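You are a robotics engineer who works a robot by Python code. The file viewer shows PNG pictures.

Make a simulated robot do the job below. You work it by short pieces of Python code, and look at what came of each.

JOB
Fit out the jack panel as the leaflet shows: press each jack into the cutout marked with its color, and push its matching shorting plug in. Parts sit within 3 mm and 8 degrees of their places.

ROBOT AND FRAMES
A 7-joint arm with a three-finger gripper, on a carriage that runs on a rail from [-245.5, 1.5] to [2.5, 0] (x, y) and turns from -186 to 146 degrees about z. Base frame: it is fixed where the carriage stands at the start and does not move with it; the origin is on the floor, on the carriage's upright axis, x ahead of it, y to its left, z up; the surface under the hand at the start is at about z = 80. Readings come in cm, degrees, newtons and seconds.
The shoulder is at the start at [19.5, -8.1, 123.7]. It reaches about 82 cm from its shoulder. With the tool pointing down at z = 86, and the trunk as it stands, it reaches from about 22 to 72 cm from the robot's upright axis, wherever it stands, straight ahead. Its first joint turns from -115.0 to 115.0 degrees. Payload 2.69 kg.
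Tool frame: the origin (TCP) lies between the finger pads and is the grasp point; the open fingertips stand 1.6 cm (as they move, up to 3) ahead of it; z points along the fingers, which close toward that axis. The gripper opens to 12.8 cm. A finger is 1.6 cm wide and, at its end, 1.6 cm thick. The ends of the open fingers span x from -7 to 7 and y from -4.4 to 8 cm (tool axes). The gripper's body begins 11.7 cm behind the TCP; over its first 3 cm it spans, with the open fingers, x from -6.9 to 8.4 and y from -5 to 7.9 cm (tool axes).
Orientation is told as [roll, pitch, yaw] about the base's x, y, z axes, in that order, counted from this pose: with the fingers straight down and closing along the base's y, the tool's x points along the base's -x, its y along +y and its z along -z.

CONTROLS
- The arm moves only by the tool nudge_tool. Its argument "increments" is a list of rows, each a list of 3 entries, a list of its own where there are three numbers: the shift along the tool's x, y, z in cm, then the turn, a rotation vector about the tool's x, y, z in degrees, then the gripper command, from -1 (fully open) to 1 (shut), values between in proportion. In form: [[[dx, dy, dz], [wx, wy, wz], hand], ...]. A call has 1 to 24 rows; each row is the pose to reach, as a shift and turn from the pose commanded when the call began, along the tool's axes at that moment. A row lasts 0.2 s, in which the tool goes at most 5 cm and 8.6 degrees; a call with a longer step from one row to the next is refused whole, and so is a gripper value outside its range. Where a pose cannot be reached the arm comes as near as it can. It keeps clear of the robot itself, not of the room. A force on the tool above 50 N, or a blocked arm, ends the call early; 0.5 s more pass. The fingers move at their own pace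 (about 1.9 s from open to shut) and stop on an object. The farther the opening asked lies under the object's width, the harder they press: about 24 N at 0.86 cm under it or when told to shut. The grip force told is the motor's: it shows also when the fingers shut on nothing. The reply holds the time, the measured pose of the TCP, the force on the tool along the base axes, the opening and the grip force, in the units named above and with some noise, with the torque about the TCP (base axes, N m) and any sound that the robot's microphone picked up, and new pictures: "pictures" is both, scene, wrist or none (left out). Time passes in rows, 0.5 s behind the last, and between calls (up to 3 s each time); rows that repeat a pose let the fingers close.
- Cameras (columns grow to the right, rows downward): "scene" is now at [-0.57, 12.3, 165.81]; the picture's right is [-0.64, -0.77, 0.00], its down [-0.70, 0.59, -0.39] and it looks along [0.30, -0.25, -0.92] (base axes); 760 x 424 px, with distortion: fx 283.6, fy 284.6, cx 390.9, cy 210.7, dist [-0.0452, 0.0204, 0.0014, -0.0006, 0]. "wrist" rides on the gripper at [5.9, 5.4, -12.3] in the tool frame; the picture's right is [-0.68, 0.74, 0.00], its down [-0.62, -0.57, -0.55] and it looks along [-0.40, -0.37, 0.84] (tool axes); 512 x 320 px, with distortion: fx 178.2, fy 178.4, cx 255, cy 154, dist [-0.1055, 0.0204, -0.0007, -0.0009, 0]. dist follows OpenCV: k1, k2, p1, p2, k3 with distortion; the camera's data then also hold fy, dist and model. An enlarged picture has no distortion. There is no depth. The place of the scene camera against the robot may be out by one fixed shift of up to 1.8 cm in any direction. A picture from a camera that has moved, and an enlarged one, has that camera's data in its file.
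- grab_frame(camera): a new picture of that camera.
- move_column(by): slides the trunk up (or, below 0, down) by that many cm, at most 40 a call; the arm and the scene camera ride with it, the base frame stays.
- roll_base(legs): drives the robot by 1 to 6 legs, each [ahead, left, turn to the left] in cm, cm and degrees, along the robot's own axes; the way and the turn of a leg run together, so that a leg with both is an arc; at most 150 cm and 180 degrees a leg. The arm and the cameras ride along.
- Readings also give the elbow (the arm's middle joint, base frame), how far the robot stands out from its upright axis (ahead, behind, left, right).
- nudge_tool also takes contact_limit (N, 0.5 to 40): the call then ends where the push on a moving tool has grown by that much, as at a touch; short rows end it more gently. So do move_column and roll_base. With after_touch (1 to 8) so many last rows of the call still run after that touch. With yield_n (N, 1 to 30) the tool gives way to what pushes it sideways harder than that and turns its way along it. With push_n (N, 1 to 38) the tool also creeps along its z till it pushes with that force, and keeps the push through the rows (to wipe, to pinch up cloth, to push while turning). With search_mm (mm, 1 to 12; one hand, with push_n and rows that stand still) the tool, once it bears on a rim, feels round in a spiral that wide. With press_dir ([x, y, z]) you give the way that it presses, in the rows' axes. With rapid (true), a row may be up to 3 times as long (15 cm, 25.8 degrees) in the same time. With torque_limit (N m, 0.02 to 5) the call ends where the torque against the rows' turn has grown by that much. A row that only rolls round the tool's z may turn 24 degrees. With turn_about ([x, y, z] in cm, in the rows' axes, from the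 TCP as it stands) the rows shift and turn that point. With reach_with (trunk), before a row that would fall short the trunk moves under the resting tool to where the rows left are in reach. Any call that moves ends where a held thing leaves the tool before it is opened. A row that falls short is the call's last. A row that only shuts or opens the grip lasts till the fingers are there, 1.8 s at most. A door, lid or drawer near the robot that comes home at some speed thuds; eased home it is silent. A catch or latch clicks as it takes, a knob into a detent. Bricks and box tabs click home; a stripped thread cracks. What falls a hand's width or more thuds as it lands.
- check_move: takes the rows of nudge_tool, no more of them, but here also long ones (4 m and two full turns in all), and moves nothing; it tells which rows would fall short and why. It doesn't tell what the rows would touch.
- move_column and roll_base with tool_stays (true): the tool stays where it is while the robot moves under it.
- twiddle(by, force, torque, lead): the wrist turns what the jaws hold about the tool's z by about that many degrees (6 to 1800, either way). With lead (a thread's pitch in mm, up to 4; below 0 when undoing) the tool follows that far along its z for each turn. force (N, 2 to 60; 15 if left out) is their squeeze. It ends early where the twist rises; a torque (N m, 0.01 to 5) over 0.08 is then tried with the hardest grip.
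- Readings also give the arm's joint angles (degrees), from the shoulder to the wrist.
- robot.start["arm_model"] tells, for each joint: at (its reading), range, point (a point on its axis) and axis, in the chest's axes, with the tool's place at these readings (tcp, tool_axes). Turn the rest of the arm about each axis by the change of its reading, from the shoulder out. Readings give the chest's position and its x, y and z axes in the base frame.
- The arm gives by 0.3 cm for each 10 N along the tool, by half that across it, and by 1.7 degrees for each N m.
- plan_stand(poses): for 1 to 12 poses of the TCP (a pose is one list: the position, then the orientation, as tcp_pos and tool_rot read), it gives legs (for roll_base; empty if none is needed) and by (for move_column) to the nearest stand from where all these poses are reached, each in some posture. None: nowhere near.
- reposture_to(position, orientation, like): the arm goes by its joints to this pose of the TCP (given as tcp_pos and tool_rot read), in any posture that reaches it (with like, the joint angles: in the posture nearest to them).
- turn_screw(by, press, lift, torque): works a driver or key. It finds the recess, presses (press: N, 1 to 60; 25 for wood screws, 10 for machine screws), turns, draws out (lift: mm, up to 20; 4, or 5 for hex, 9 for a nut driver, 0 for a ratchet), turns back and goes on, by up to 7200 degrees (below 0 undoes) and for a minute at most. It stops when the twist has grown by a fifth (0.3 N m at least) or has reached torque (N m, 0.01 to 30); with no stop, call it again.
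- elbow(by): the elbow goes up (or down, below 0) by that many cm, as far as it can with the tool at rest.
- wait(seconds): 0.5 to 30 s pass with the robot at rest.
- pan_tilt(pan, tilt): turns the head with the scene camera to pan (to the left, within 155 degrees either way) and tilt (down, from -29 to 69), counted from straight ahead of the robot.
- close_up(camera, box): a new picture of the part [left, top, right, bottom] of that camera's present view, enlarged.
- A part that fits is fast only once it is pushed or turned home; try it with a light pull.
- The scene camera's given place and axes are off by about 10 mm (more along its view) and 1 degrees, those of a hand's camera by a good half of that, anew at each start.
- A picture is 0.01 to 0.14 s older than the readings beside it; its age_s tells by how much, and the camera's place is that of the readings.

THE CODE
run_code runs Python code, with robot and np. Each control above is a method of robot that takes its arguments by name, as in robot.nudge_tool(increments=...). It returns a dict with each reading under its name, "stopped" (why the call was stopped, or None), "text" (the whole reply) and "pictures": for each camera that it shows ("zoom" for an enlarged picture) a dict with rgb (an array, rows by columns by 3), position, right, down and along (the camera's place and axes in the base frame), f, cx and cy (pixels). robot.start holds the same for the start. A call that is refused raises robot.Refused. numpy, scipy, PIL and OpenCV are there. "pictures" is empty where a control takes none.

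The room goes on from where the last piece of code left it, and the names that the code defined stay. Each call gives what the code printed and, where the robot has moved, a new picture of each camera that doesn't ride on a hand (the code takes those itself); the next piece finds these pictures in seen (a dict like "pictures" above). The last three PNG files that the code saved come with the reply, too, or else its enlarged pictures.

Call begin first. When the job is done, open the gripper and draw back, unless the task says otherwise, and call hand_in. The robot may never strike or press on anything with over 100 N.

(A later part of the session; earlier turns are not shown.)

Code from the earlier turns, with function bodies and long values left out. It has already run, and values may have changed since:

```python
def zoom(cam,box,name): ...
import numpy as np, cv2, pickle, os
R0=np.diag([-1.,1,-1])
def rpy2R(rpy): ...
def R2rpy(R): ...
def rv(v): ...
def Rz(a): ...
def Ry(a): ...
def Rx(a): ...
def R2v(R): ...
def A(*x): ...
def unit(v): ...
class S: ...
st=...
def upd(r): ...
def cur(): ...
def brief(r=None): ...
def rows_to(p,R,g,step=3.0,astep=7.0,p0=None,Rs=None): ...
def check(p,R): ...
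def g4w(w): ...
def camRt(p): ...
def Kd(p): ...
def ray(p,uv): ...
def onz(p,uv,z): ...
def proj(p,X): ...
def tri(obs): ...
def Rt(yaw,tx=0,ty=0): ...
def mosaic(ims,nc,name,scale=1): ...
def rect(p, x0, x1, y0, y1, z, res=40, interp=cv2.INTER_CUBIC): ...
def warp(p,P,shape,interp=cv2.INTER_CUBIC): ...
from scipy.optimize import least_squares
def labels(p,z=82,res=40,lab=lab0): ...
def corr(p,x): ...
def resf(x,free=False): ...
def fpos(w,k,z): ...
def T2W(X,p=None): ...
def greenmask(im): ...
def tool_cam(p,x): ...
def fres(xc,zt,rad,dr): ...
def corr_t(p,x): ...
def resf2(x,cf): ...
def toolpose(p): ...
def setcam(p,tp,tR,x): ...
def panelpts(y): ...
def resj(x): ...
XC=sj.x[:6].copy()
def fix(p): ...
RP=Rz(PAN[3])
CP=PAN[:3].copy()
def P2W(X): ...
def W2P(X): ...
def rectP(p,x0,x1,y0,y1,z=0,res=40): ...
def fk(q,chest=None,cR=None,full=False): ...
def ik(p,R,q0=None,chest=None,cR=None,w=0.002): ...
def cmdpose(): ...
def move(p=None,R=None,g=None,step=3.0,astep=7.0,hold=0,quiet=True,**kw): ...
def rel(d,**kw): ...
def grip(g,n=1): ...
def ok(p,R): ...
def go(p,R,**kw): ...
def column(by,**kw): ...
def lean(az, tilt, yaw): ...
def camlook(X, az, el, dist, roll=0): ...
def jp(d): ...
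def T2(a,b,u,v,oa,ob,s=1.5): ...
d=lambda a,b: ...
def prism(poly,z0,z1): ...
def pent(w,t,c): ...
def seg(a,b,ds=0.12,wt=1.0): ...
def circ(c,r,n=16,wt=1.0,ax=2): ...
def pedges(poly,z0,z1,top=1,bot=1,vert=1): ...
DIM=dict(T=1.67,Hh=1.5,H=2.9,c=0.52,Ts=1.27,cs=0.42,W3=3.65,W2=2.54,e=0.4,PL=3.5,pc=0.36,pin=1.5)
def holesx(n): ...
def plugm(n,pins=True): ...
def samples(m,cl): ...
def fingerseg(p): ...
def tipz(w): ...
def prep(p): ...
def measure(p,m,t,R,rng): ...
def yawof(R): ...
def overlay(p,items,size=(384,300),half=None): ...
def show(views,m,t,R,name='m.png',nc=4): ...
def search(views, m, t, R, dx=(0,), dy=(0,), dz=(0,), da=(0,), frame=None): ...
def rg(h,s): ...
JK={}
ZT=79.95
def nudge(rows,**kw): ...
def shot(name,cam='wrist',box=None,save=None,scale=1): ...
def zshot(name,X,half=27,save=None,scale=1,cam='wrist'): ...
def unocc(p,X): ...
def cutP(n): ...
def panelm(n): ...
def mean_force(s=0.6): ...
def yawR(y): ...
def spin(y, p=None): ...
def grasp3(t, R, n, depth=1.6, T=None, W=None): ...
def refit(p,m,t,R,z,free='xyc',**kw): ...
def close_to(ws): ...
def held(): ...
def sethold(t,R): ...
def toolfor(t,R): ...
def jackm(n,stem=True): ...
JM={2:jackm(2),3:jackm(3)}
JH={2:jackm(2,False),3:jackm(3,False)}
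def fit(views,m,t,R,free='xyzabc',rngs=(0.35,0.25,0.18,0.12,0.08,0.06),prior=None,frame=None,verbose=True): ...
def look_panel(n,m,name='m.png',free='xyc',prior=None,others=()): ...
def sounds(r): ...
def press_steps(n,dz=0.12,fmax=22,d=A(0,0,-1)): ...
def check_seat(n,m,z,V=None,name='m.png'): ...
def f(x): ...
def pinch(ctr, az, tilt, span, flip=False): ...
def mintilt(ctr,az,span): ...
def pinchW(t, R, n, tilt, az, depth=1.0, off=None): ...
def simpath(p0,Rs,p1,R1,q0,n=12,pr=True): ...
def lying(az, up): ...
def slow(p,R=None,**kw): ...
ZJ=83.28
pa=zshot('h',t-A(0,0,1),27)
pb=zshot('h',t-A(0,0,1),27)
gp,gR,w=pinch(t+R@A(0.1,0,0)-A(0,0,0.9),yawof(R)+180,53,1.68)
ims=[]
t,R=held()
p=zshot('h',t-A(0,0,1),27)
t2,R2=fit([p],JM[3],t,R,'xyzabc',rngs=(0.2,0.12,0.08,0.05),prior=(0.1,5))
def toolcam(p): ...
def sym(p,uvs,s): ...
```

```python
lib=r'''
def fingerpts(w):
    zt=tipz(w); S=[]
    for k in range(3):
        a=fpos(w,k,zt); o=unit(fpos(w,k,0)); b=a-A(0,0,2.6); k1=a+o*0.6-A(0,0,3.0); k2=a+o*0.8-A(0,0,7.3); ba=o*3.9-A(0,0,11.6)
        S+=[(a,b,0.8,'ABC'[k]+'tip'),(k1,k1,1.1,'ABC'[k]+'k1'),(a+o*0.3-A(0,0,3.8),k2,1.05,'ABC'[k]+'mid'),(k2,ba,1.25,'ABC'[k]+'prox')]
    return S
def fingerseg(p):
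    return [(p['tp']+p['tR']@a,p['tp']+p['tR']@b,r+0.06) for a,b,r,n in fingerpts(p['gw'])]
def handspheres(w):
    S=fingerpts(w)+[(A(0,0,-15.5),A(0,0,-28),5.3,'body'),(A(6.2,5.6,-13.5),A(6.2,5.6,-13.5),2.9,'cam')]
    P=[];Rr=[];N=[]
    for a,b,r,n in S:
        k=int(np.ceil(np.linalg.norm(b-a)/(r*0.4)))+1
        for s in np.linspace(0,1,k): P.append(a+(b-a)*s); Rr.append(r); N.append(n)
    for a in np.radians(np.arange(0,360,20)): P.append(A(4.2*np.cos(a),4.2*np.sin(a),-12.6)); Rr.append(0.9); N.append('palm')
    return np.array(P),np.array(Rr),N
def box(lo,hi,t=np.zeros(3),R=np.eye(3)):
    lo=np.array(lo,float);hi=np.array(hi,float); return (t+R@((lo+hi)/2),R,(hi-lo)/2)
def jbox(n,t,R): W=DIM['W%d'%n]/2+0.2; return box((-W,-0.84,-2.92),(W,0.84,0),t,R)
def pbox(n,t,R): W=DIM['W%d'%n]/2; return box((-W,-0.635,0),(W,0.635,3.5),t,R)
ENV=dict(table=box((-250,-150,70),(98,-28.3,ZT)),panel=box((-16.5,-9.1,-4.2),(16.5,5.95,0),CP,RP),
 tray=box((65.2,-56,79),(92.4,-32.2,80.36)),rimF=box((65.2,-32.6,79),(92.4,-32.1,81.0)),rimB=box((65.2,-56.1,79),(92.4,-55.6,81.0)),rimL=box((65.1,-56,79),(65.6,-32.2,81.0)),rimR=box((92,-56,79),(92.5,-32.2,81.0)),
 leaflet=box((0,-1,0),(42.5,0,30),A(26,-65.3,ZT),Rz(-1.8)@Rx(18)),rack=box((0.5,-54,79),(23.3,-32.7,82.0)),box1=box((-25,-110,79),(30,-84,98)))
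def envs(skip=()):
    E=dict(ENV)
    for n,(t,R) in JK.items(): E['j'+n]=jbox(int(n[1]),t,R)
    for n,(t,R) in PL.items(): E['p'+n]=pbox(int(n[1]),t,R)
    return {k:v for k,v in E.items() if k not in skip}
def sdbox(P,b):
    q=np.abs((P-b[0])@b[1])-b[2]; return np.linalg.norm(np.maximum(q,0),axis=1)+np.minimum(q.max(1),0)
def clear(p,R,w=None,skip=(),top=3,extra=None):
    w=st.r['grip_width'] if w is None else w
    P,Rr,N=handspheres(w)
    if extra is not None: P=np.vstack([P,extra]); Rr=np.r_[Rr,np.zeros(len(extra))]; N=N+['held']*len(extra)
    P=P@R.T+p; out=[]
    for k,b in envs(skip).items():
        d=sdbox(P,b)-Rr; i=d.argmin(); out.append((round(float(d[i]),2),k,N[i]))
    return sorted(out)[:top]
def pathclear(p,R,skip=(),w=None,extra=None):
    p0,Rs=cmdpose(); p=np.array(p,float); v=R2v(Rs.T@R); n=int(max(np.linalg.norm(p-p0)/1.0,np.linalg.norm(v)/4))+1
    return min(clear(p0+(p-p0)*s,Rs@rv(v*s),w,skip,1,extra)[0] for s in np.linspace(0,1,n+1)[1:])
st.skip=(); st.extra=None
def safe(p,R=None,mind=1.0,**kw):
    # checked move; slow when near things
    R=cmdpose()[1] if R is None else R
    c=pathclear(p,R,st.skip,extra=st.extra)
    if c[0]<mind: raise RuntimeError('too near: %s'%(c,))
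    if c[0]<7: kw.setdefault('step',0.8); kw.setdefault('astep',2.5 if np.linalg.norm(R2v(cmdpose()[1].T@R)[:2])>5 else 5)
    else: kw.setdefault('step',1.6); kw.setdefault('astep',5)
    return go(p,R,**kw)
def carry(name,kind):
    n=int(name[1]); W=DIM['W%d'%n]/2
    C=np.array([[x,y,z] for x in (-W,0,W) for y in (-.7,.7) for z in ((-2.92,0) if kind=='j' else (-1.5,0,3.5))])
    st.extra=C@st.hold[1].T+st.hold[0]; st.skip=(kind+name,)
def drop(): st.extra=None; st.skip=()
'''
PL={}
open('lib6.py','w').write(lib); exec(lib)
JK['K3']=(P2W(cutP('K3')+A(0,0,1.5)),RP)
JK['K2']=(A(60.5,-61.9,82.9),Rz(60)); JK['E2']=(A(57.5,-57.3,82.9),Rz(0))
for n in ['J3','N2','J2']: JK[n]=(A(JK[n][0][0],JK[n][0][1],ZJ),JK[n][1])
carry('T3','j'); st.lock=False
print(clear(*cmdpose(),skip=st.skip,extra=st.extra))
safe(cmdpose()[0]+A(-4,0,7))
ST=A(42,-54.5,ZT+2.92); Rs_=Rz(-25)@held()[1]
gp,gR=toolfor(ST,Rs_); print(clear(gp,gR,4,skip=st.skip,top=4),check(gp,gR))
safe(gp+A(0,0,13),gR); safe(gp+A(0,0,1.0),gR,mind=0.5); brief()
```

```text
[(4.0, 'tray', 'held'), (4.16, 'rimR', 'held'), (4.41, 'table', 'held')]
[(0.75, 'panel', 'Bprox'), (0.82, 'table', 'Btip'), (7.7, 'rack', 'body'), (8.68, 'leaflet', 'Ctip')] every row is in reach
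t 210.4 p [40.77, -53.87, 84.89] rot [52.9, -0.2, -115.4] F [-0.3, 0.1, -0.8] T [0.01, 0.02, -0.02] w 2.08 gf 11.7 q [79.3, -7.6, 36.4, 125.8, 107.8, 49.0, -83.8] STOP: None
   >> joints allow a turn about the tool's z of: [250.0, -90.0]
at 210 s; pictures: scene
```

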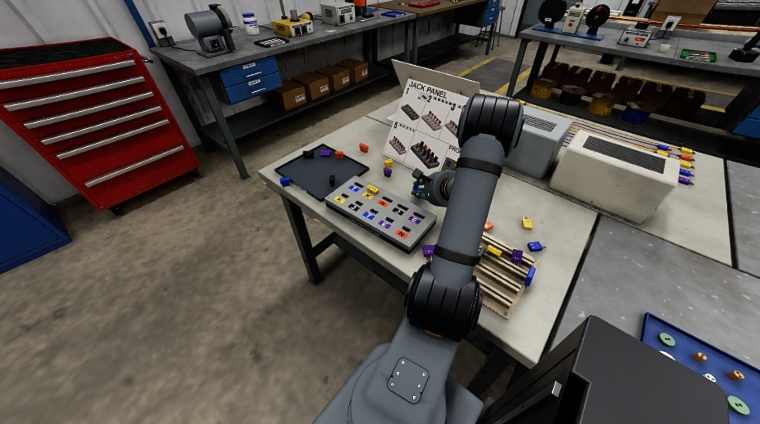

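```python
def setdown(name,kind='j',wopen=None,over=0.5,dz=1.0,lim=2.0):
    r=rel([0,0,-dz-over],step=0.08,contact_limit=lim); t,R=held(); print('touch' if r['stopped'] else 'NO TOUCH',t,r['ft_force'])
    return r
r=setdown('T3')
st.lock=True
t,R=held(); w=st.r['grip_width']
p0=zshot('h',t-A(0,0,1),27)
grip(g4w(w+0.35),2); p1=zshot('h',t-A(0,0,1),27)
grip(g4w(w+1.8),2); p2=zshot('h',t-A(0,0,1),27)
t2,R2=fit([p2],JM[3],t,R,'xyc')
mosaic([overlay(p0,[(JM[3],t,R)]),overlay(p1,[(JM[3],t,R)]),overlay(p2,[(JM[3],t2,R2)])],3,'m.png')
```

```text
touch [ 41.973 -54.524  82.863] [-0.1, -0.2, 0.6]
fit [ 41.92  -54.602  82.863] rot [-0.148  0.136  0.   ] yaw 155.0 inl (201, 266)
at 216 s; pictures: scene, m.png
```

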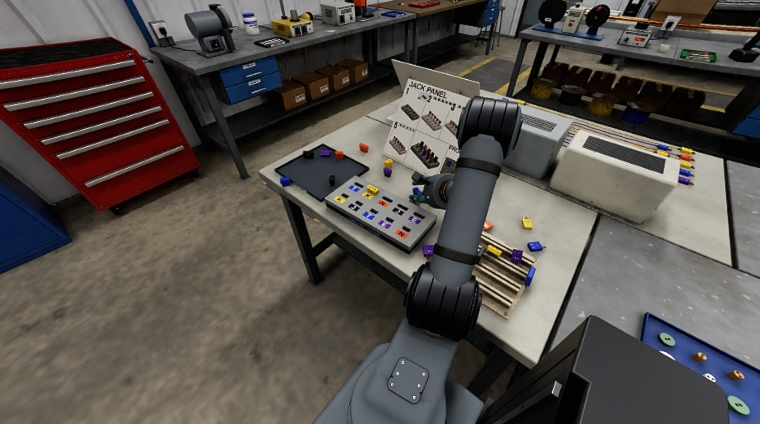

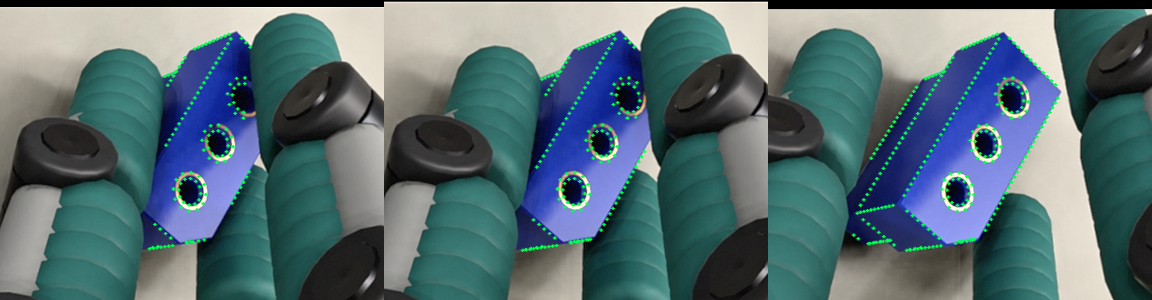

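```python
lib=r'''
def trunk(z):
    d=z-st.r['chest position'][2]
    if abs(d)>1:
        if d<0:
            c=clear(cmdpose()[0]+A(0,0,d),cmdpose()[1],skip=st.skip,extra=st.extra)[0]
            if c[0]<3: raise RuntimeError('trunk would bring the hand too near %s'%(c,))
        column(d)
def turn_to(p,yaw,mind=1.5):
    # upright tool; choose the way round that joint 7 allows
    y0=R2rpy(cmdpose()[1])[2]; p0=cmdpose()[0]; d=(yaw-y0+180)%360-180; q=st.r['joint angles']
    az=lambda p:np.degrees(np.arctan2(p[1],p[0]-8.3)); q7=lambda d:q[6]-d+(az(p)-az(p0))
    d=min([d,d-360,d+360],key=lambda d:max(abs(q7(d)),150)+0.01*abs(d)); n=int(np.ceil(abs(d)/80)) or 1
    for i in range(n): safe(p0+(np.array(p)-p0)*(i+1)/n,yawR(y0+d*(i+1)/n),mind=mind,astep=7)
def pick3(name,z,depth=1.55,hover=4,flip=False,op=2.4):
    n=int(name[1]); m=JM[n]; t,R=JK[name]; t=A(t[0],t[1],z); R=Rz(yawof(R)); drop(); st.lock=False
    F=Rz(180) if flip else np.eye(3)
    gp,gR,w=grasp3(t,R@F,n,depth); grip(g4w(w+op))
    safe(gp+A(0,0,hover),gR,mind=0.8); move(hold=1); st.lock=True; ims=[]
    for h in (1.8,0,0):
        p=zshot('h',t-A(0,0,1),27)
        if h>1: t,R=search([p],m,t,R,rg(0.3,0.06),rg(0.3,0.06),da=rg(4,2))
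        t,R=refit(p,m,t,R,z); ims.append(overlay(p,[(m,t,R)],size=(300,240))); JK[name]=(t,R)
        if st.fitq[0]<0.45*st.fitq[1]: mosaic(ims,3,'m.png'); raise RuntimeError('poor fit')
        gp,gR,w=grasp3(t,R@F,n,depth); r=move(gp+A(0,0,h),gR,step=0.35,contact_limit=3)
        if r['stopped']: brief(); mosaic(ims,3,'m.png'); raise RuntimeError('touch on the way down')
    grip(g4w(w+0.8)); r=grip(g4w(w-1.0),2); print('grip',r['grip_width'],'expected',round(w,2),r['grip_force'],r.get('mean force'))
    sethold(t,R); rel([0,0,2.5],step=0.5); t,R=held(); p=zshot('h',t-A(0,0,1),27)
    t2,R2=fit([p],m,t,R,'xyc',rngs=(0.2,0.12,0.08,0.05)); sethold(t2,R2); ims.append(overlay(p,[(m,t2,R2)],size=(300,240)))
    print('in hand',st.hold[0],R2v(st.hold[1]@R0.T)); mosaic(ims,4,'pick.png'); carry(name,'j'); st.lock=False
def insert_jack(name,fmax=27):
    n=int(name[1]); m=JM[n]; c=P2W(cutP(name)); st.lock=False
    gp,gR=toolfor(c+A(0,0,2.92+0.8),RP)
    safe(A(*cmdpose()[0][:2],max(cmdpose()[0][2],92.5)))
    turn_to(A(gp[0],gp[1],92.5),R2rpy(gR)[2]); safe(gp,gR,mind=0.3); move(hold=1); st.lock=True
    oth=[(JM[int(k[1])],*JK[k]) for k in DONE]
    for i in range(2):
        pt,pR=look_panel(name,m,name='ins.png',others=oth); move(*toolfor(pt+pR@A(0,0,2.92+0.25),pR),step=0.4,hold=1)
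    r=move(*toolfor(pt+pR@A(0,0,1.9),pR),step=0.1,contact_limit=4); h=(held()[0]-pt)@pR[:,2]; print('first resistance at height %.2f'%h)
    if h>2.66: print('on the rim?'); return False
    return push_home(name,pt,fmax)
def push_home(name,pt,fmax=27):
    snap=False; log=[]
    for i in range(22):
        p0,Rs=cmdpose(); r=nudge([[list(map(float,Rs.T@A(0,0,-0.18))),[0,0,0],st.grip]]*3); F=np.array(r.get('mean force',r['ft_force']))
        h=(cur()[0]+cur()[1]@st.hold[0]-pt)[2]; log.append((round(float(h),2),round(float(F[2]),1))); snap|=any('snap' in s or 'click' in s for s in sounds(r))
        if F[2]>fmax or r['stopped'] or (snap and F[2]>19): break
    print(log,'side',F[:2]); unload(); return snap
def unload(pull=0.0):
    for i in range(6):
        F=np.array(st.r.get('mean force',st.r['ft_force']))
        if abs(F[2]+pull)<1.8: break
        p0,Rs=cmdpose(); d=Rs.T@A(0,0,(F[2]+pull)*0.04); nudge([[list(map(float,d/2)),[0,0,0],st.grip]]+[[list(map(float,d)),[0,0,0],st.grip]]*3)
    return F
def release_jack(name):
    z0=st.r['tcp_pos'][2]; F=unload(4); print('pull test',F,'moved',round(st.r['tcp_pos'][2]-z0,2)); unload()
    grip(g4w(st.r['grip_width']+2.2)); st.lock=False; st.cmd=None; drop()
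    JK[name]=(P2W(cutP(name)+A(0,0,1.5)),RP); rel([0,0,3],step=0.6); move(hold=1); check_seat(name,JH[int(name[1])],1.5,name='seat.png'); DONE.append(name)
'''
DONE=['K3']
open('lib7.py','w').write(lib); exec(lib)
JK['T3']=(t2,Rz(yawof(R2))); st.lock=False
rel([0,0,3.5],step=0.4); drop()
safe(cmdpose()[0]+A(0,2,8)); trunk(113); brief()
safe(A(40,-48,99),yawR(-115),mind=3); brief()
turn_to(A(42,-53,93),155); brief()
pick3('T3',82.9)
```

```text
t 222.6 p [40.98, -51.95, 106.39] rot [52.9, -0.2, -115.2] F [-0.1, -0.7, 0.3] T [-0.02, 0.0, 0.02] w 3.96 gf 0.0 q [81.2, -11.9, 16.4, 125.6, 88.2, 39.4, -50.6] STOP: None
t 225.1 p [39.91, -47.97, 98.99] rot [-0.3, -0.1, -115.3] F [-1.0, -0.3, -0.4] T [-0.03, 0.03, 0.02] w 3.96 gf 0.1 q [57.1, -0.9, 35.3, 81.4, -21.2, 74.8, 38.4] STOP: None
   >> joints allow a turn about the tool's z of: [140.0, -210.0]
t 228.7 p [41.91, -52.93, 92.97] rot [0.2, -0.2, 154.7] F [-0.3, -0.6, -0.4] T [0.0, 0.01, 0.0] w 3.96 gf 0.0 q [46.3, 14.8, 52.0, 63.2, -21.8, 76.4, 122.7] STOP: None
   >> joints allow a turn about the tool's z of: [60.0, -300.0]
fit [ 42.014 -54.276  82.9  ] rot [0. 0. 0.] yaw 154.6 inl (225, 266)
fit [ 41.971 -54.394  82.9  ] rot [ 0.  0. -0.] yaw 154.2 inl (236, 267)
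fit [ 41.925 -54.36   82.9  ] rot [ 0.  0. -0.] yaw 154.1 inl (231, 270)
grip 2.71 expected 2.77 19.1 [0.15, 0.11, 0.04]
fit [ 41.986 -54.331  85.4  ] rot [ 0. -0.  0.] yaw 154.2 inl (119, 185)
in hand [0.042 0.494 1.413] [-0.     0.    -0.031]
at 239 s; pictures: scene, pick.png
```

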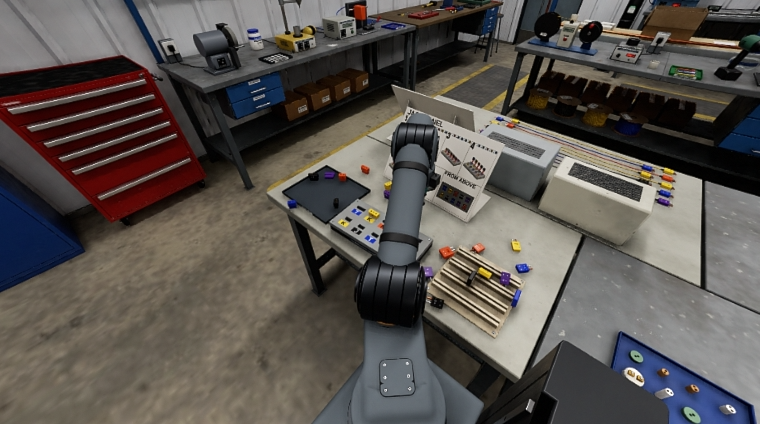

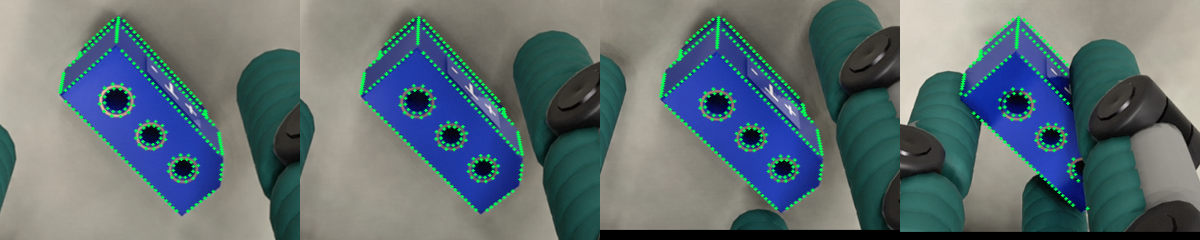

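```python
if insert_jack('T3'): release_jack('T3')
brief()
```

```text
fit [ 58.497 -43.308  87.814] rot [-0.029 -0.031 -0.   ] yaw 3.1 inl (112, 175)
fit [ 58.63  -43.368  84.076] rot [ 0.007  0.016 -0.   ] yaw 2.4 inl (174, 188)
part in panel frame [-0.132  0.066  3.738] [-0.038 -0.045  0.739]  panel shift [ 0.116 -0.028  0.004]
fit [ 58.631 -43.371  87.246] rot [ 0.007  0.016 -0.   ] yaw 2.4 inl (114, 175)
fit [ 58.525 -43.369  84.137] rot [ 0.067  0.051 -0.   ] yaw 2.5 inl (177, 179)
part in panel frame [ 0.103 -0.003  3.109] [-0.061 -0.033 -0.102]  panel shift [ 0.011 -0.029  0.065]
first resistance at height 2.39
   SOUND ['heard: snap'] t 262.0
[(2.38, 3.5), (2.45, 4.8), (2.33, 7.6), (2.0, 5.6), (2.11, 8.9), (2.07, 10.8), (1.97, 13.0), (1.92, 16.7), (1.75, 18.2), (1.71, 19.5), (1.43, 17.1), (1.43, 19.7)] side [ 2.41 -1.36]
pull test [ 2.91 -0.6  -4.06] moved 0.0
T3 height over panel 1.53 (167, 222)
t 270.0 p [58.59, -43.9, 89.97] rot [0.1, -0.1, 1.9] F [-1.1, 0.0, -0.7] T [0.01, -0.01, -0.01] w 4.87 gf 0.1 q [49.4, -11.0, 67.2, 37.1, -26.5, 90.2, -66.9] STOP: None
   >> mean force: [-0.01, 0.23, 0.09]
   >> joints allow a turn about the tool's z of: [250.0, -100.0]
at 270 s; pictures: scene, ins.png, seat.png
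```

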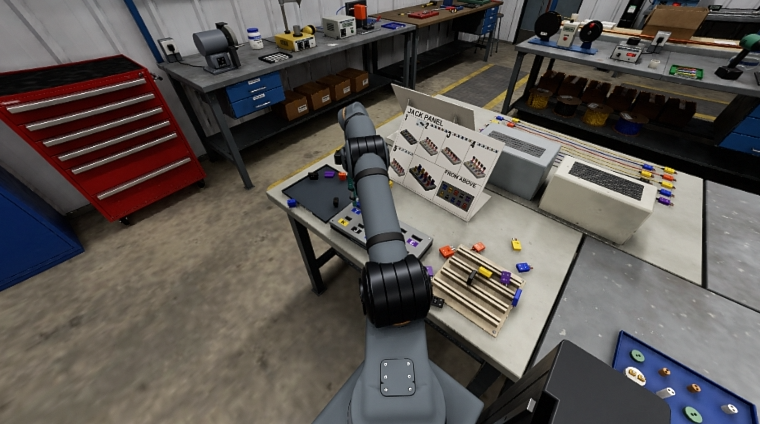

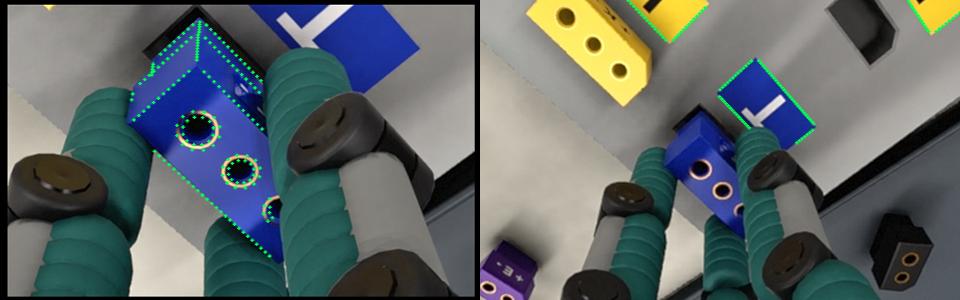

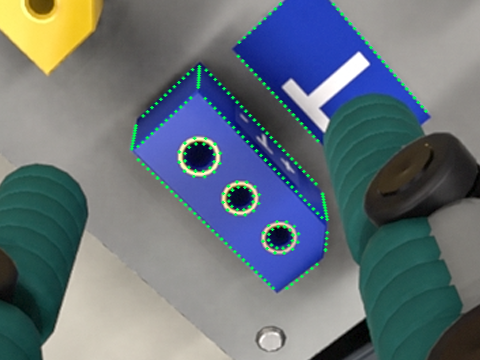

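```python
JK['E3']=(A(85.71,-52.58,81.2),lying(-53.4,-1))
t,R=JK['J3']
def reachgap(p,R,cz,head=0):
    wc=p-R[:,2]*28; j1=A(2.3,0)+6*A(np.cos(np.radians(head)),np.sin(np.radians(head)))
    return 52.5-np.hypot(np.linalg.norm(wc[:2]-j1)-15.7,wc[2]-cz),wc[2]
for az in (-52.7,-48,-45,-42):
    for tilt in (60,63,66,69,72,75):
        gp,gR,w=pinchW(t,R,3,tilt,az); g,wz=reachgap(gp,gR,0); g,_=reachgap(gp,gR,wz); g2,_=reachgap(gp,gR,wz,-20)
        if g2>0: print(az,tilt,round(g,2),round(g2,2),round(wz,1),clear(gp,gR,w+1.4,skip=('jJ3',)))
```

```text
-52.7 72 0.13 0.48 93.2 [(0.19, 'jE3', 'Ctip'), (0.22, 'rimR', 'Btip'), (0.82, 'tray', 'Btip')]
-52.7 75 0.57 0.92 91.7 [(0.19, 'jE3', 'Ctip'), (0.21, 'rimR', 'Btip'), (0.81, 'tray', 'Btip')]
-48 66 0.06 0.49 96.0 [(0.2, 'jE3', 'Ctip'), (0.31, 'rimR', 'Btip'), (0.84, 'tray', 'Btip')]
-48 69 0.68 1.1 94.6 [(0.2, 'jE3', 'Ctip'), (0.29, 'rimR', 'Btip'), (0.83, 'tray', 'Btip')]
-48 72 1.23 1.64 93.2 [(0.2, 'jE3', 'Ctip'), (0.28, 'rimR', 'Btip'), (0.82, 'tray', 'Btip')]
-48 75 1.7 2.11 91.7 [(0.2, 'jE3', 'Ctip'), (0.27, 'rimR', 'Btip'), (0.81, 'tray', 'Btip')]
-45 63 -0.1 0.37 97.4 [(0.2, 'jE3', 'Ctip'), (0.38, 'rimR', 'Btip'), (0.86, 'tray', 'Btip')]
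-45 66 0.61 1.07 96.0 [(0.2, 'jE3', 'Ctip'), (0.36, 'rimR', 'Btip'), (0.84, 'tray', 'Btip')]
-45 69 1.24 1.7 94.6 [(0.2, 'jE3', 'Ctip'), (0.35, 'rimR', 'Btip'), (0.83, 'tray', 'Btip')]
-45 72 1.81 2.26 93.2 [(0.2, 'jE3', 'Ctip'), (0.33, 'rimR', 'Btip'), (0.82, 'tray', 'Btip')]
-45 75 2.3 2.75 91.7 [(0.2, 'jE3', 'Ctip'), (0.32, 'rimR', 'Btip'), (0.81, 'tray', 'Btip')]
-42 60 -0.46 0.06 98.8 [(0.22, 'jE3', 'Ctip'), (0.46, 'rimR', 'Btip'), (0.87, 'tray', 'Btip')]
-42 63 0.33 0.85 97.4 [(0.21, 'jE3', 'Ctip'), (0.45, 'rimR', 'Btip'), (0.86, 'tray', 'Btip')]
-42 66 1.06 1.57 96.0 [(0.2, 'jE3', 'Ctip'), (0.43, 'rimR', 'Btip'), (0.84, 'tray', 'Btip')]
-42 69 1.71 2.21 94.6 [(0.19, 'jE3', 'Ctip'), (0.41, 'rimR', 'Btip'), (0.83, 'tray', 'Btip')]
-42 72 2.29 2.79 93.2 [(0.19, 'jE3', 'Ctip'), (0.4, 'rimR', 'Btip'), (0.82, 'tray', 'Btip')]
-42 75 2.8 3.29 91.7 [(0.18, 'jE3', 'Ctip'), (0.38, 'rimR', 'Btip'), (0.81, 'tray', 'Btip')]
at 270 s; pictures: none, as the robot has not moved
```

```python
t,R=JK['J3']; gp,gR,w=pinchW(t,R,3,69,-46.5,depth=0.85,off=0.3)
safe(A(56,-38,98)); turn_to(A(56,-36,100),-100)
safe(A(68,-38,108),lean(-40,45,-130)); safe(A(76,-38,116),gR); brief()
trunk(96); grip(g4w(w+1.3)); brief()
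print(check(gp,gR))
safe(gp+A(-1.5,1,7),gR); brief()
p=shot('w',save='w.png',scale=1.5)
```

```text
t 282.0 p [76.0, -37.95, 116.05] rot [68.7, -0.3, -136.6] F [-0.3, 1.7, 0.8] T [-0.03, 0.04, 0.04] w 4.87 gf 0.1 q [-33.0, 69.8, 44.7, 64.1, -76.6, 11.1, 164.1] STOP: None
   >> joints allow a turn about the tool's z of: [80.0, -360.0]
t 285.1 p [76.05, -37.86, 99.76] rot [68.9, -0.3, -136.6] F [0.0, 0.3, 0.3] T [-0.02, -0.03, 0.05] w 6.14 gf 0.0 q [-34.1, 70.9, 45.5, 63.0, -75.1, 11.1, 162.5] STOP: None
   >> mean force: [-0.17, -0.03, 0.0]
   >> joints allow a turn about the tool's z of: [80.0, -360.0]
every row is in reach
t 289.4 p [86.76, -44.19, 91.67] rot [68.8, 0.1, -136.6] F [0.6, -0.9, -0.3] T [0.02, 0.0, 0.0] w 6.14 gf 0.0 q [-0.4, 29.9, 67.8, 34.5, -64.9, 21.5, 149.2] STOP: None
   >> joints allow a turn about the tool's z of: [50.0, -350.0]
at 289 s; pictures: scene, w.png
```

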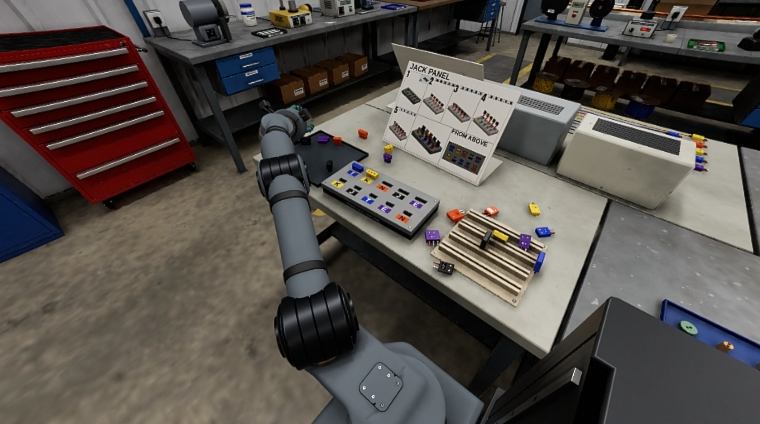

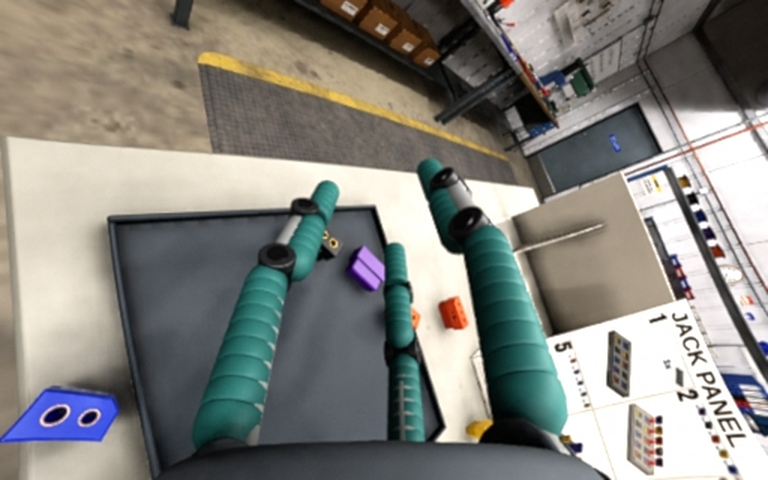

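```python
Q=simpath(*cmdpose(),gp,gR,st.r['joint angles'],n=3)
def approach(name,m,t,R,z,pose,hs=(2.6,1.2,0,0),back=A(0,0,0),free='xyc',ctr=A(0,0,-1),lim=3):
    st.lock=True; ims=[]
    for i,h in enumerate(hs):
        gp,gR,w=pose(t,R); r=move(gp+A(0,0,h)+back*h,gR,step=0.4,astep=2,contact_limit=lim,hold=1)
        if r['stopped']: print('TOUCH'); brief()
        p=zshot('h',t+R@ctr,27); t2,R2=fit([p],m,t,R,free,rngs=(0.25,0.15,0.1,0.07,0.05)); ims.append(overlay(p,[(m,t2,R2)],size=(320,260),half=3.3))
        if st.fitq[0]>0.4*st.fitq[1] and st.fitq[0]>50: t,R=t2,R2
        else: print('fit not used')
        if r['stopped']: break
    mosaic(ims,len(ims),'m.png'); return t,R
pose=lambda t,R: pinchW(t,R,3,69,-46.5,depth=0.85,off=0.3)
safe(gp+A(0,0,3.5),gR,step=0.5,mind=0.5)
t,R=approach('J3',JM[3],t,R,ZJ,pose,hs=(3.0,1.8)); brief()
```

```text
0 [ -1.  30.  68.  35. -65.  21. 149.] 0.0
1 [ -0.  30.  72.  31. -66.  21. 151.] 0.0
2 [  2.  28.  76.  27. -68.  21. 152.] 0.0
3 [  5.  23.  81.  22. -69.  22. 154.] 0.0
fit [ 88.778 -46.034  83.28 ] rot [ 0.  0. -0.] yaw 36.7 inl (123, 198)
fit [ 88.728 -46.017  83.28 ] rot [ 0.  0. -0.] yaw 38.3 inl (144, 227)
t 293.7 p [87.94, -45.03, 86.43] rot [69.3, 0.1, -136.6] F [-1.1, -0.9, -0.2] T [0.0, 0.03, 0.0] w 6.14 gf 0.0 q [5.0, 23.2, 78.9, 23.0, -66.9, 22.8, 150.7] STOP: None
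   >> joints allow a turn about the tool's z of: [40.0, -350.0]
at 294 s; pictures: scene, m.png
```

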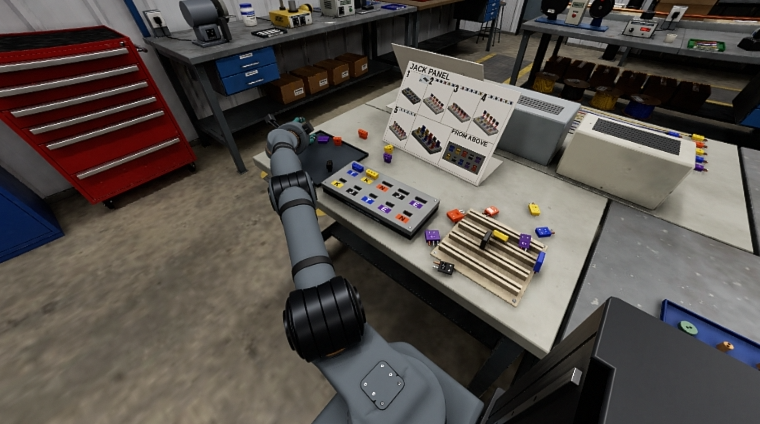

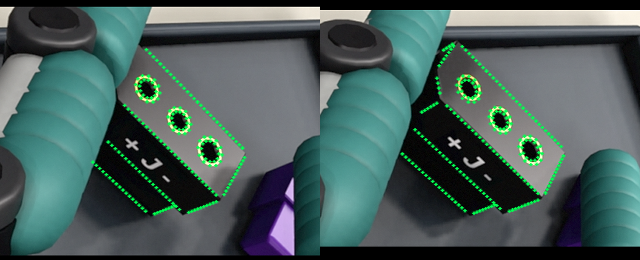

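```python
pose=lambda t,R: pinchW(t,R,3,69,-48,depth=0.85,off=0.35)
t,R=approach('J3',JM[3],t,R,ZJ,pose,hs=(0.8,0,0))
def squeeze(name,m,t,R,w,under=0.6,lift=A(0,0,3),ctr=A(0,0,-1),kind='j',free='xyc'):
    grip(g4w(w+0.4)); r=grip(g4w(w-under),2); print('grip',r['grip_width'],'expected',round(w,2),r['grip_force'],r.get('mean force'))
    p=zshot('h',t+R@ctr,27); t1,R1=fit([p],m,t,R,free,rngs=(0.3,0.2,0.12,0.08,0.05)); sethold(t1,R1); ims=[overlay(p,[(m,t1,R1)],size=(320,260),half=3.3)]
    rel(lift,step=0.4,astep=2); t,R=held(); p=zshot('h',t+R@ctr,27); t2,R2=fit([p],m,t,R,'xyzabc',rngs=(0.3,0.2,0.12,0.08,0.05),prior=(0.05,3))
    ims.append(overlay(p,[(m,t2,R2)],size=(320,260),half=3.3)); mosaic(ims,2,'g.png'); print('turned in hand by',R2v(R2@R.T),'shift',t2-t,'w',st.r['grip_width'],st.r['grip_force'])
    carry(name,kind); st.lock=False; return t2,R2
if not st.r['stopped']: t2,R2=squeeze('J3',JM[3],t,R,pose(t,R)[2])
```

```text
fit [ 88.772 -45.87   83.28 ] rot [ 0.  0. -0.] yaw 38.4 inl (154, 245)
fit [ 88.652 -45.995  83.28 ] rot [ 0.  0. -0.] yaw 38.6 inl (177, 287)
fit [ 88.575 -46.04   83.28 ] rot [ 0.  0. -0.] yaw 38.9 inl (158, 283)
grip 4.83 expected 4.92 11.8 [0.04, 0.1, 0.0]
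fit [ 88.681 -46.213  83.28 ] rot [ 0.  0. -0.] yaw 37.1 inl (134, 227)
fit [ 88.714 -46.204  86.281] rot [ 0.118  0.757 -0.003] yaw 36.4 inl (150, 232)
turned in hand by [ 0.114  0.758 -0.671] shift [0.033 0.008 0.001] w 4.83 11.8
at 305 s; pictures: scene, m.png, g.png
```

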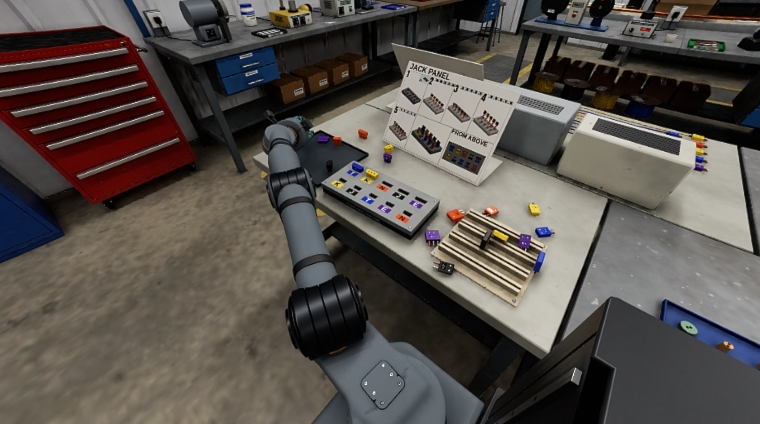

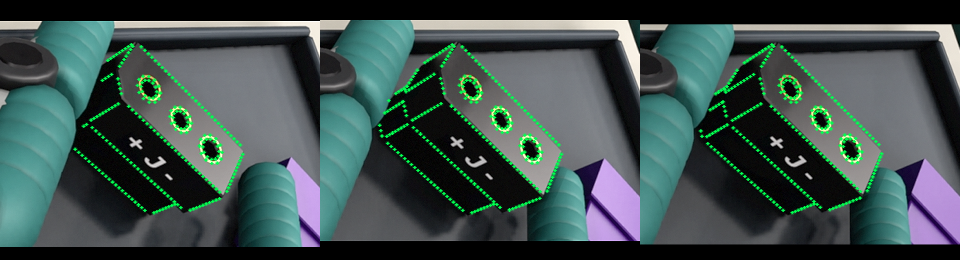

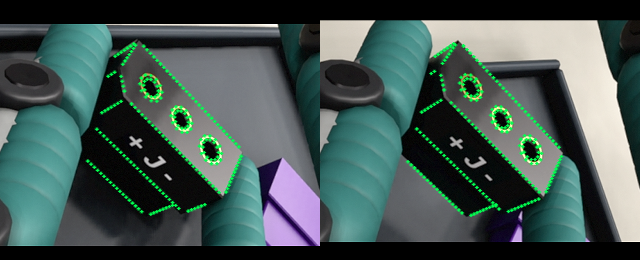

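```python
safe(cmdpose()[0]+A(-4,3,6),mind=0.3)
def stage_opts(spots,azs,z=ZT+2.92,w=None):
    tR=cmdpose()[1]; az0=np.degrees(np.arctan2(tR[1,2],tR[0,2])); out=[]
    for s_ in spots:
        for az in azs:
            Rj=Rz(az-az0+yawof(held()[1])); gp,gR=toolfor(A(*s_,z),Rj)
            c=clear(gp,gR,(w or st.r['grip_width']+1.5),skip=st.skip+('table',),top=2); q,e=ik(gp,gR,[70,0,50,100,80,50,st.r['joint angles'][6]-200])
            print(s_,az,'yaw %.0f'%yawof(Rj),c,q.round(0),round(e,2))
stage_opts([(46,-54.5),(49,-54)],[-25,-10,0])
```

```text
(46, -54.5) -25 yaw 60 [(-1.07, 'panel', 'Bprox'), (5.3, 'rack', 'body')] [ 65.  13.  38. 129. 102.  72. -98.] 0.0
(46, -54.5) -10 yaw 75 [(0.34, 'panel', 'Bprox'), (4.66, 'rack', 'body')] [ 77.   1.  43. 112.  81.  73. -85.] 0.0
(46, -54.5) 0 yaw 85 [(1.51, 'panel', 'Bprox'), (4.56, 'rack', 'body')] [ 82.  -3.  49.  98.  66.  78. -76.] 0.0
(49, -54) -25 yaw 60 [(-1.32, 'panel', 'Bprox'), (4.07, 'jK3', 'Bk1')] [ 61.  12.  38. 127. 106.  71. -97.] 0.0
(49, -54) -10 yaw 75 [(-0.02, 'panel', 'Bprox'), (5.1, 'jK3', 'Bk1')] [ 74.   1.  44. 112.  85.  71. -84.] 0.0
(49, -54) 0 yaw 85 [(1.14, 'panel', 'Bprox'), (5.4, 'jK3', 'Btip')] [ 79.  -4.  49.  97.  69.  76. -75.] 0.0
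at 307 s; pictures: scene
```

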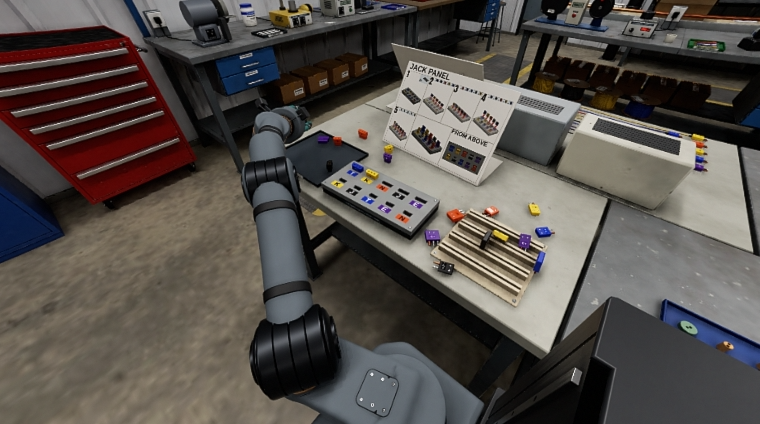

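```python
def leanof(R): return np.degrees(np.arctan2(R[1,2],R[0,2])),np.degrees(np.arccos(-R[2,2]))
def stage_pose(spot,az,z=ZT+2.92):
    return toolfor(A(*spot,z),Rz(az-leanof(cmdpose()[1])[0]+yawof(held()[1])))
sp,sR=stage_pose((46,-55.5),0)
trunk(104)
safe(A(66,-42,100),lean(-40,30,-130)); brief()
safe(A(52,-50,100),lean(-5,30,-95)); brief()
safe(sp+A(0,0,9),sR); brief()
safe(sp+A(0,0,1),sR,mind=0.5); brief()
t,R=held(); p=zshot('h',t-A(0,0,1),27); t2,R2=fit([p],JM[3],t,R,'xyzabc',rngs=(0.3,0.2,0.12,0.08,0.05),prior=(0.05,3)); show([p],JM[3],t2,R2)
```

```text
t 311.7 p [65.89, -42.09, 99.96] rot [30.3, 0.1, -129.5] F [0.1, -0.6, -1.3] T [-0.04, -0.02, 0.01] w 4.83 gf 12.2 q [28.9, 8.8, 32.2, 71.7, -15.3, 53.5, 78.3] STOP: None
   >> joints allow a turn about the tool's z of: [100.0, -260.0]
t 314.4 p [51.97, -49.95, 100.15] rot [30.1, -0.1, -95.2] F [0.2, 0.2, -0.4] T [-0.01, 0.01, 0.01] w 4.83 gf 11.8 q [60.9, -3.2, 31.3, 73.2, 8.4, 69.5, 7.5] STOP: None
   >> joints allow a turn about the tool's z of: [170.0, -190.0]
t 316.8 p [44.68, -55.29, 93.36] rot [68.9, 0.1, -90.0] F [-0.5, 0.2, 0.0] T [0.02, 0.01, -0.03] w 4.83 gf 12.0 q [82.5, -4.2, 49.3, 94.8, 64.4, 78.3, -73.2] STOP: None
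   >> joints allow a turn about the tool's z of: [240.0, -100.0]
t 319.4 p [44.73, -55.33, 85.39] rot [69.0, 0.1, -90.0] F [-0.1, -0.1, -0.5] T [0.03, -0.02, 0.0] w 4.83 gf 11.9 q [81.5, -2.8, 61.8, 91.4, 68.0, 78.3, -83.1] STOP: None
   >> joints allow a turn about the tool's z of: [250.0, -90.0]
fit [ 46.007 -55.419  83.904] rot [-0.514 -0.602  0.003] yaw 83.7 inl (148, 231)
at 319 s; pictures: scene, m.png
```

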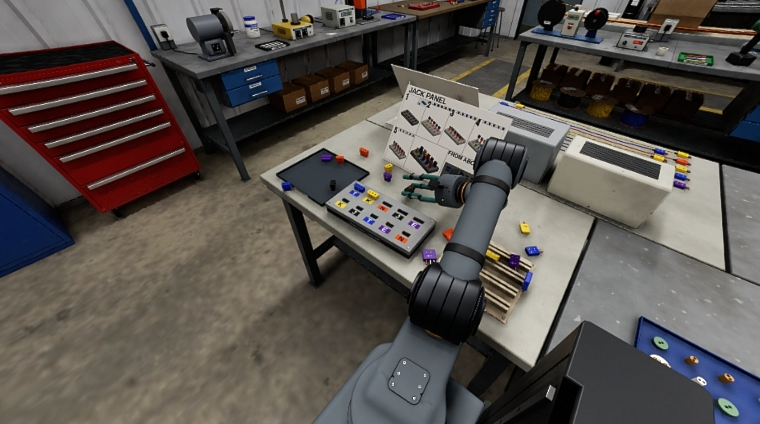

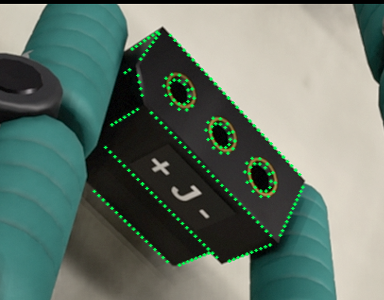

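```python
def put_jack(name,op=1.5,up=3.5):
    m=JM[int(name[1])]; r=setdown(name)
    if not r['stopped']: raise RuntimeError('no touch')
    st.lock=True; t,R=held(); w=st.r['grip_width']
    grip(g4w(w+0.35),2); grip(g4w(w+op),2); p=zshot('h',t-A(0,0,1),27)
    t2,R2=fit([p],m,t,Rz(yawof(R)),'xyc'); show([p],m,t2,R2,'put.png'); JK[name]=(t2,R2); st.lock=False
    if st.fitq[0]<0.4*st.fitq[1]: raise RuntimeError('poor fit')
    rel([0,0,up],step=0.4); drop()
put_jack('J3')
safe(cmdpose()[0]+A(0,2,8)); trunk(113)
safe(A(44,-50,99),yawR(-90),mind=3)
turn_to(A(46,-54,93),yawof(JK['J3'][1])); brief()
pick3('J3',82.9)
```

```text
touch [ 46.005 -55.471  82.797] [-0.5, 0.3, 0.0]
fit [ 45.958 -55.403  82.797] rot [ 0.  0. -0.] yaw 84.8 inl (199, 287)
t 340.7 p [45.9, -54.18, 92.91] rot [0.0, -0.1, 84.7] F [0.8, -0.3, 0.9] T [0.04, 0.0, -0.01] w 6.33 gf 0.1 q [64.5, -12.2, 62.0, 43.0, -26.2, 89.4, -163.3] STOP: None
   >> joints allow a turn about the tool's z of: [350.0, -10.0]
fit [ 45.83  -55.255  82.9  ] rot [ 0.  0. -0.] yaw 85.0 inl (217, 266)
fit [ 45.898 -55.219  82.9  ] rot [ 0.  0. -0.] yaw 84.9 inl (213, 267)
fit [ 45.909 -55.279  82.9  ] rot [ 0.  0. -0.] yaw 84.6 inl (190, 270)
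grip 2.73 expected 2.77 21.4 [-0.04, 0.11, -0.15]
fit [ 46.026 -55.294  85.4  ] rot [-0.  0. -0.] yaw 84.3 inl (100, 180)
in hand [0.004 0.428 1.413] [-0.     0.     0.233]
at 351 s; pictures: scene, put.png, pick.png
```

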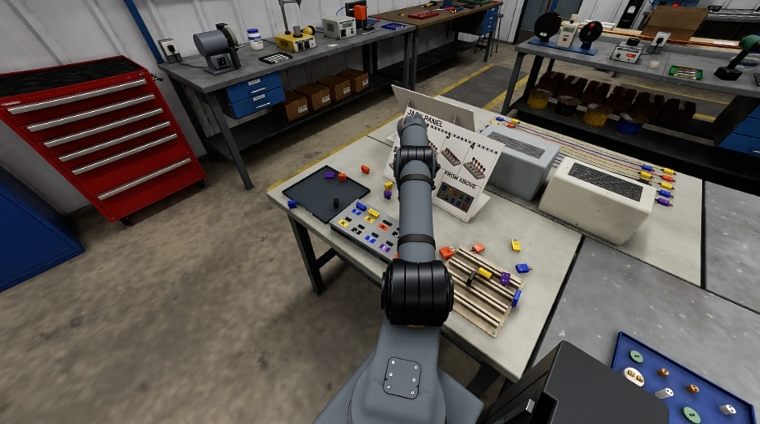

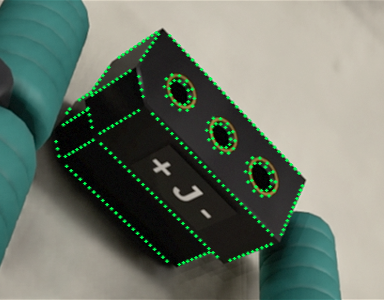

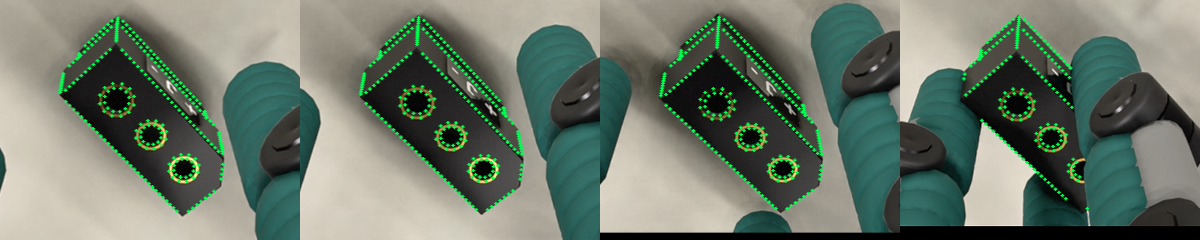

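```python
if insert_jack('J3'): release_jack('J3')
brief()
```

```text
fit [ 40.582 -44.096  87.811] rot [-0.061  0.027  0.   ] yaw 3.3 inl (122, 173)
fit [ 40.611 -44.132  84.019] rot [-0.025  0.008  0.   ] yaw 2.4 inl (263, 305)
part in panel frame [-0.029  0.035  3.792] [-0.035  0.021  0.905]  panel shift [ 0.08  -0.014 -0.053]
fit [ 40.614 -44.134  87.189] rot [-0.025  0.008  0.   ] yaw 2.4 inl (124, 175)
fit [ 40.611 -44.124  84.078] rot [ 0.041 -0.039  0.   ] yaw 2.3 inl (261, 292)
part in panel frame [ 0.005 -0.009  3.11 ] [-0.064  0.05   0.042]  panel shift [ 0.08  -0.005  0.006]
first resistance at height 2.55
[(2.54, 4.8), (2.53, 6.7), (2.22, 5.7), (2.08, 5.4), (1.91, 6.1), (1.85, 9.7), (1.84, 12.5), (1.8, 14.8), (1.72, 18.0), (1.44, 16.7), (1.43, 19.9), (1.43, 24.2), (1.43, 28.9)] side [-0.09 -0.59]
t 372.5 p [40.66, -44.66, 86.92] rot [-0.1, -0.3, 1.8] F [1.8, -3.5, -0.1] T [-0.08, 0.04, 0.01] w 2.73 gf 19.9 q [73.9, -27.4, 45.7, 94.8, -11.6, 45.5, -60.4] STOP: None
   >> mean force: [2.34, -2.75, 1.56]
   >> joints allow a turn about the tool's z of: [240.0, -110.0]
at 373 s; pictures: scene, ins.png
```

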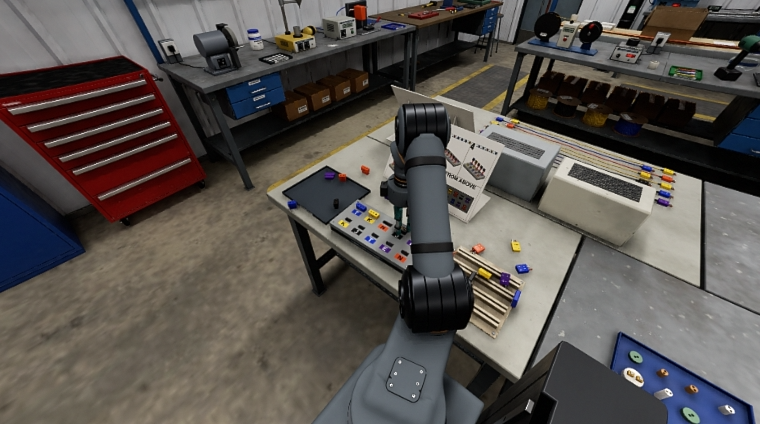

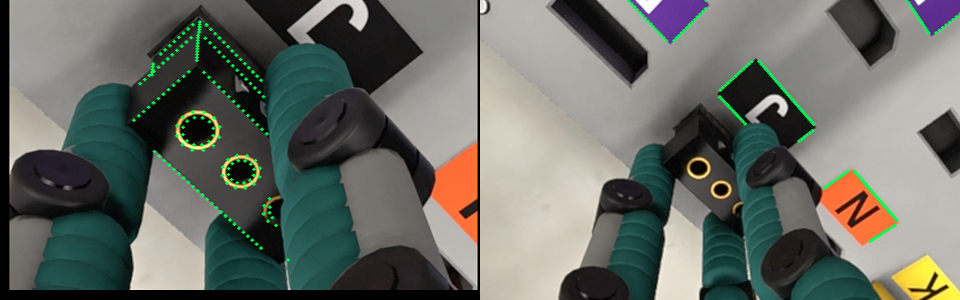

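```python
z0=st.r['tcp_pos'][2]; F=unload(8); print('pull',F,st.r['tcp_pos'][2]-z0)
release_jack('J3')
```

```text
pull [ 1.68 -2.03 -6.23] 0.0
pull test [ 1.67 -1.56 -5.17] moved 0.0
J3 height over panel 1.67 (179, 222)
at 378 s; pictures: scene, seat.png
```

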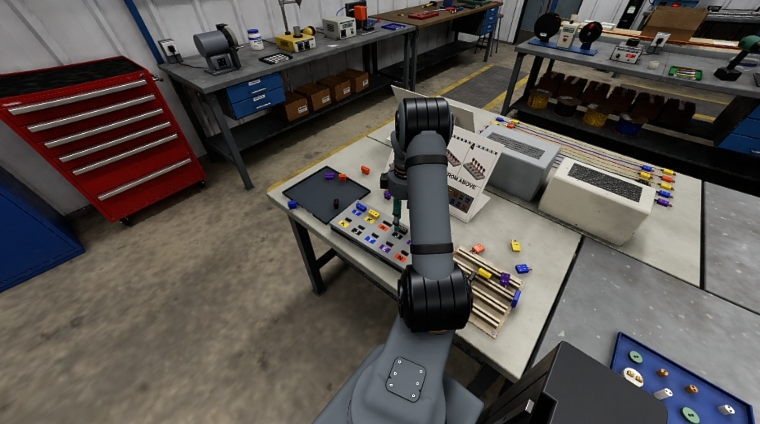

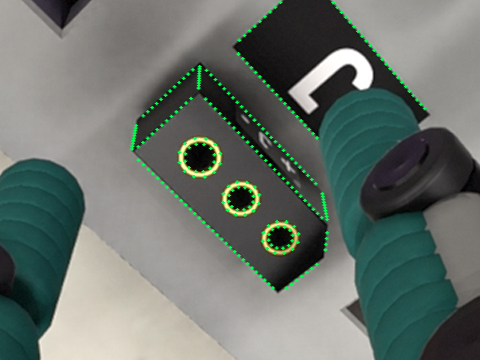

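```python
def press_top(name,h,fmax=26,yoff=-0.24,w=0.35):
    c=P2W(cutP(name)+A(0,yoff,h)); st.lock=False
    z=max(cmdpose()[0][2],c[2]+2.8+1.2); move(A(*cmdpose()[0][:2],z),step=0.6); grip(g4w(w))
    move(A(c[0],c[1],z),RP@R0,step=0.6,hold=1); st.lock=True
    r=move(c+A(0,0,2.0),step=0.1,contact_limit=3); z0=cur()[0][2]; log=[]; snap=False
    for i in range(14):
        p0,Rs=cmdpose(); r=nudge([[list(map(float,Rs.T@A(0,0,-0.18))),[0,0,0],st.grip]]*3); F=np.array(r.get('mean force',r['ft_force']))
        log.append((round(float(cur()[0][2]-z0),2),round(float(F[2]),1))); snap|=bool(sounds(r))
        if F[2]>fmax or r['stopped'] or (snap and F[2]>fmax-8): break
    print('touch z',z0,log); rel([0,0,0.18*len(log)+1.0],step=0.4); st.lock=False; st.cmd=None; grip(g4w(5)); move(hold=1)
press_top('J3',1.5); check_seat('J3',JH[3],1.5,name='seat.png')
```

```text
SOUND ['heard: snap'] t 386.6
touch z 88.44 [(-0.02, 4.4), (-0.03, 6.9), (-0.03, 11.7), (-0.11, 14.9), (-0.18, 16.7), (-0.19, 20.5)]
   SOUND ['stopped in row 5: the held thing left the tool; the commanded pose is now the measured one'] t 389.3
t 389.3 p [40.57, -44.45, 88.39] rot [0.3, 0.0, 2.4] F [0.6, -0.8, 0.6] T [0.0, -0.04, -0.01] w 0.28 gf 0.1 q [73.0, -26.2, 43.8, 94.5, -12.6, 48.8, -62.1] STOP: stopped in row 5: the held thing left the tool; the commanded pose is now the measured one
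   >> joints allow a turn about the tool's z of: [250.0, -110.0]
   >> stopped in row 5: the held thing left the tool; the commanded pose is now the measured one
   err [ 0.05  -0.089 -1.049] 0.31
J3 height over panel 1.53 (175, 222)
at 391 s; pictures: scene, seat.png
```

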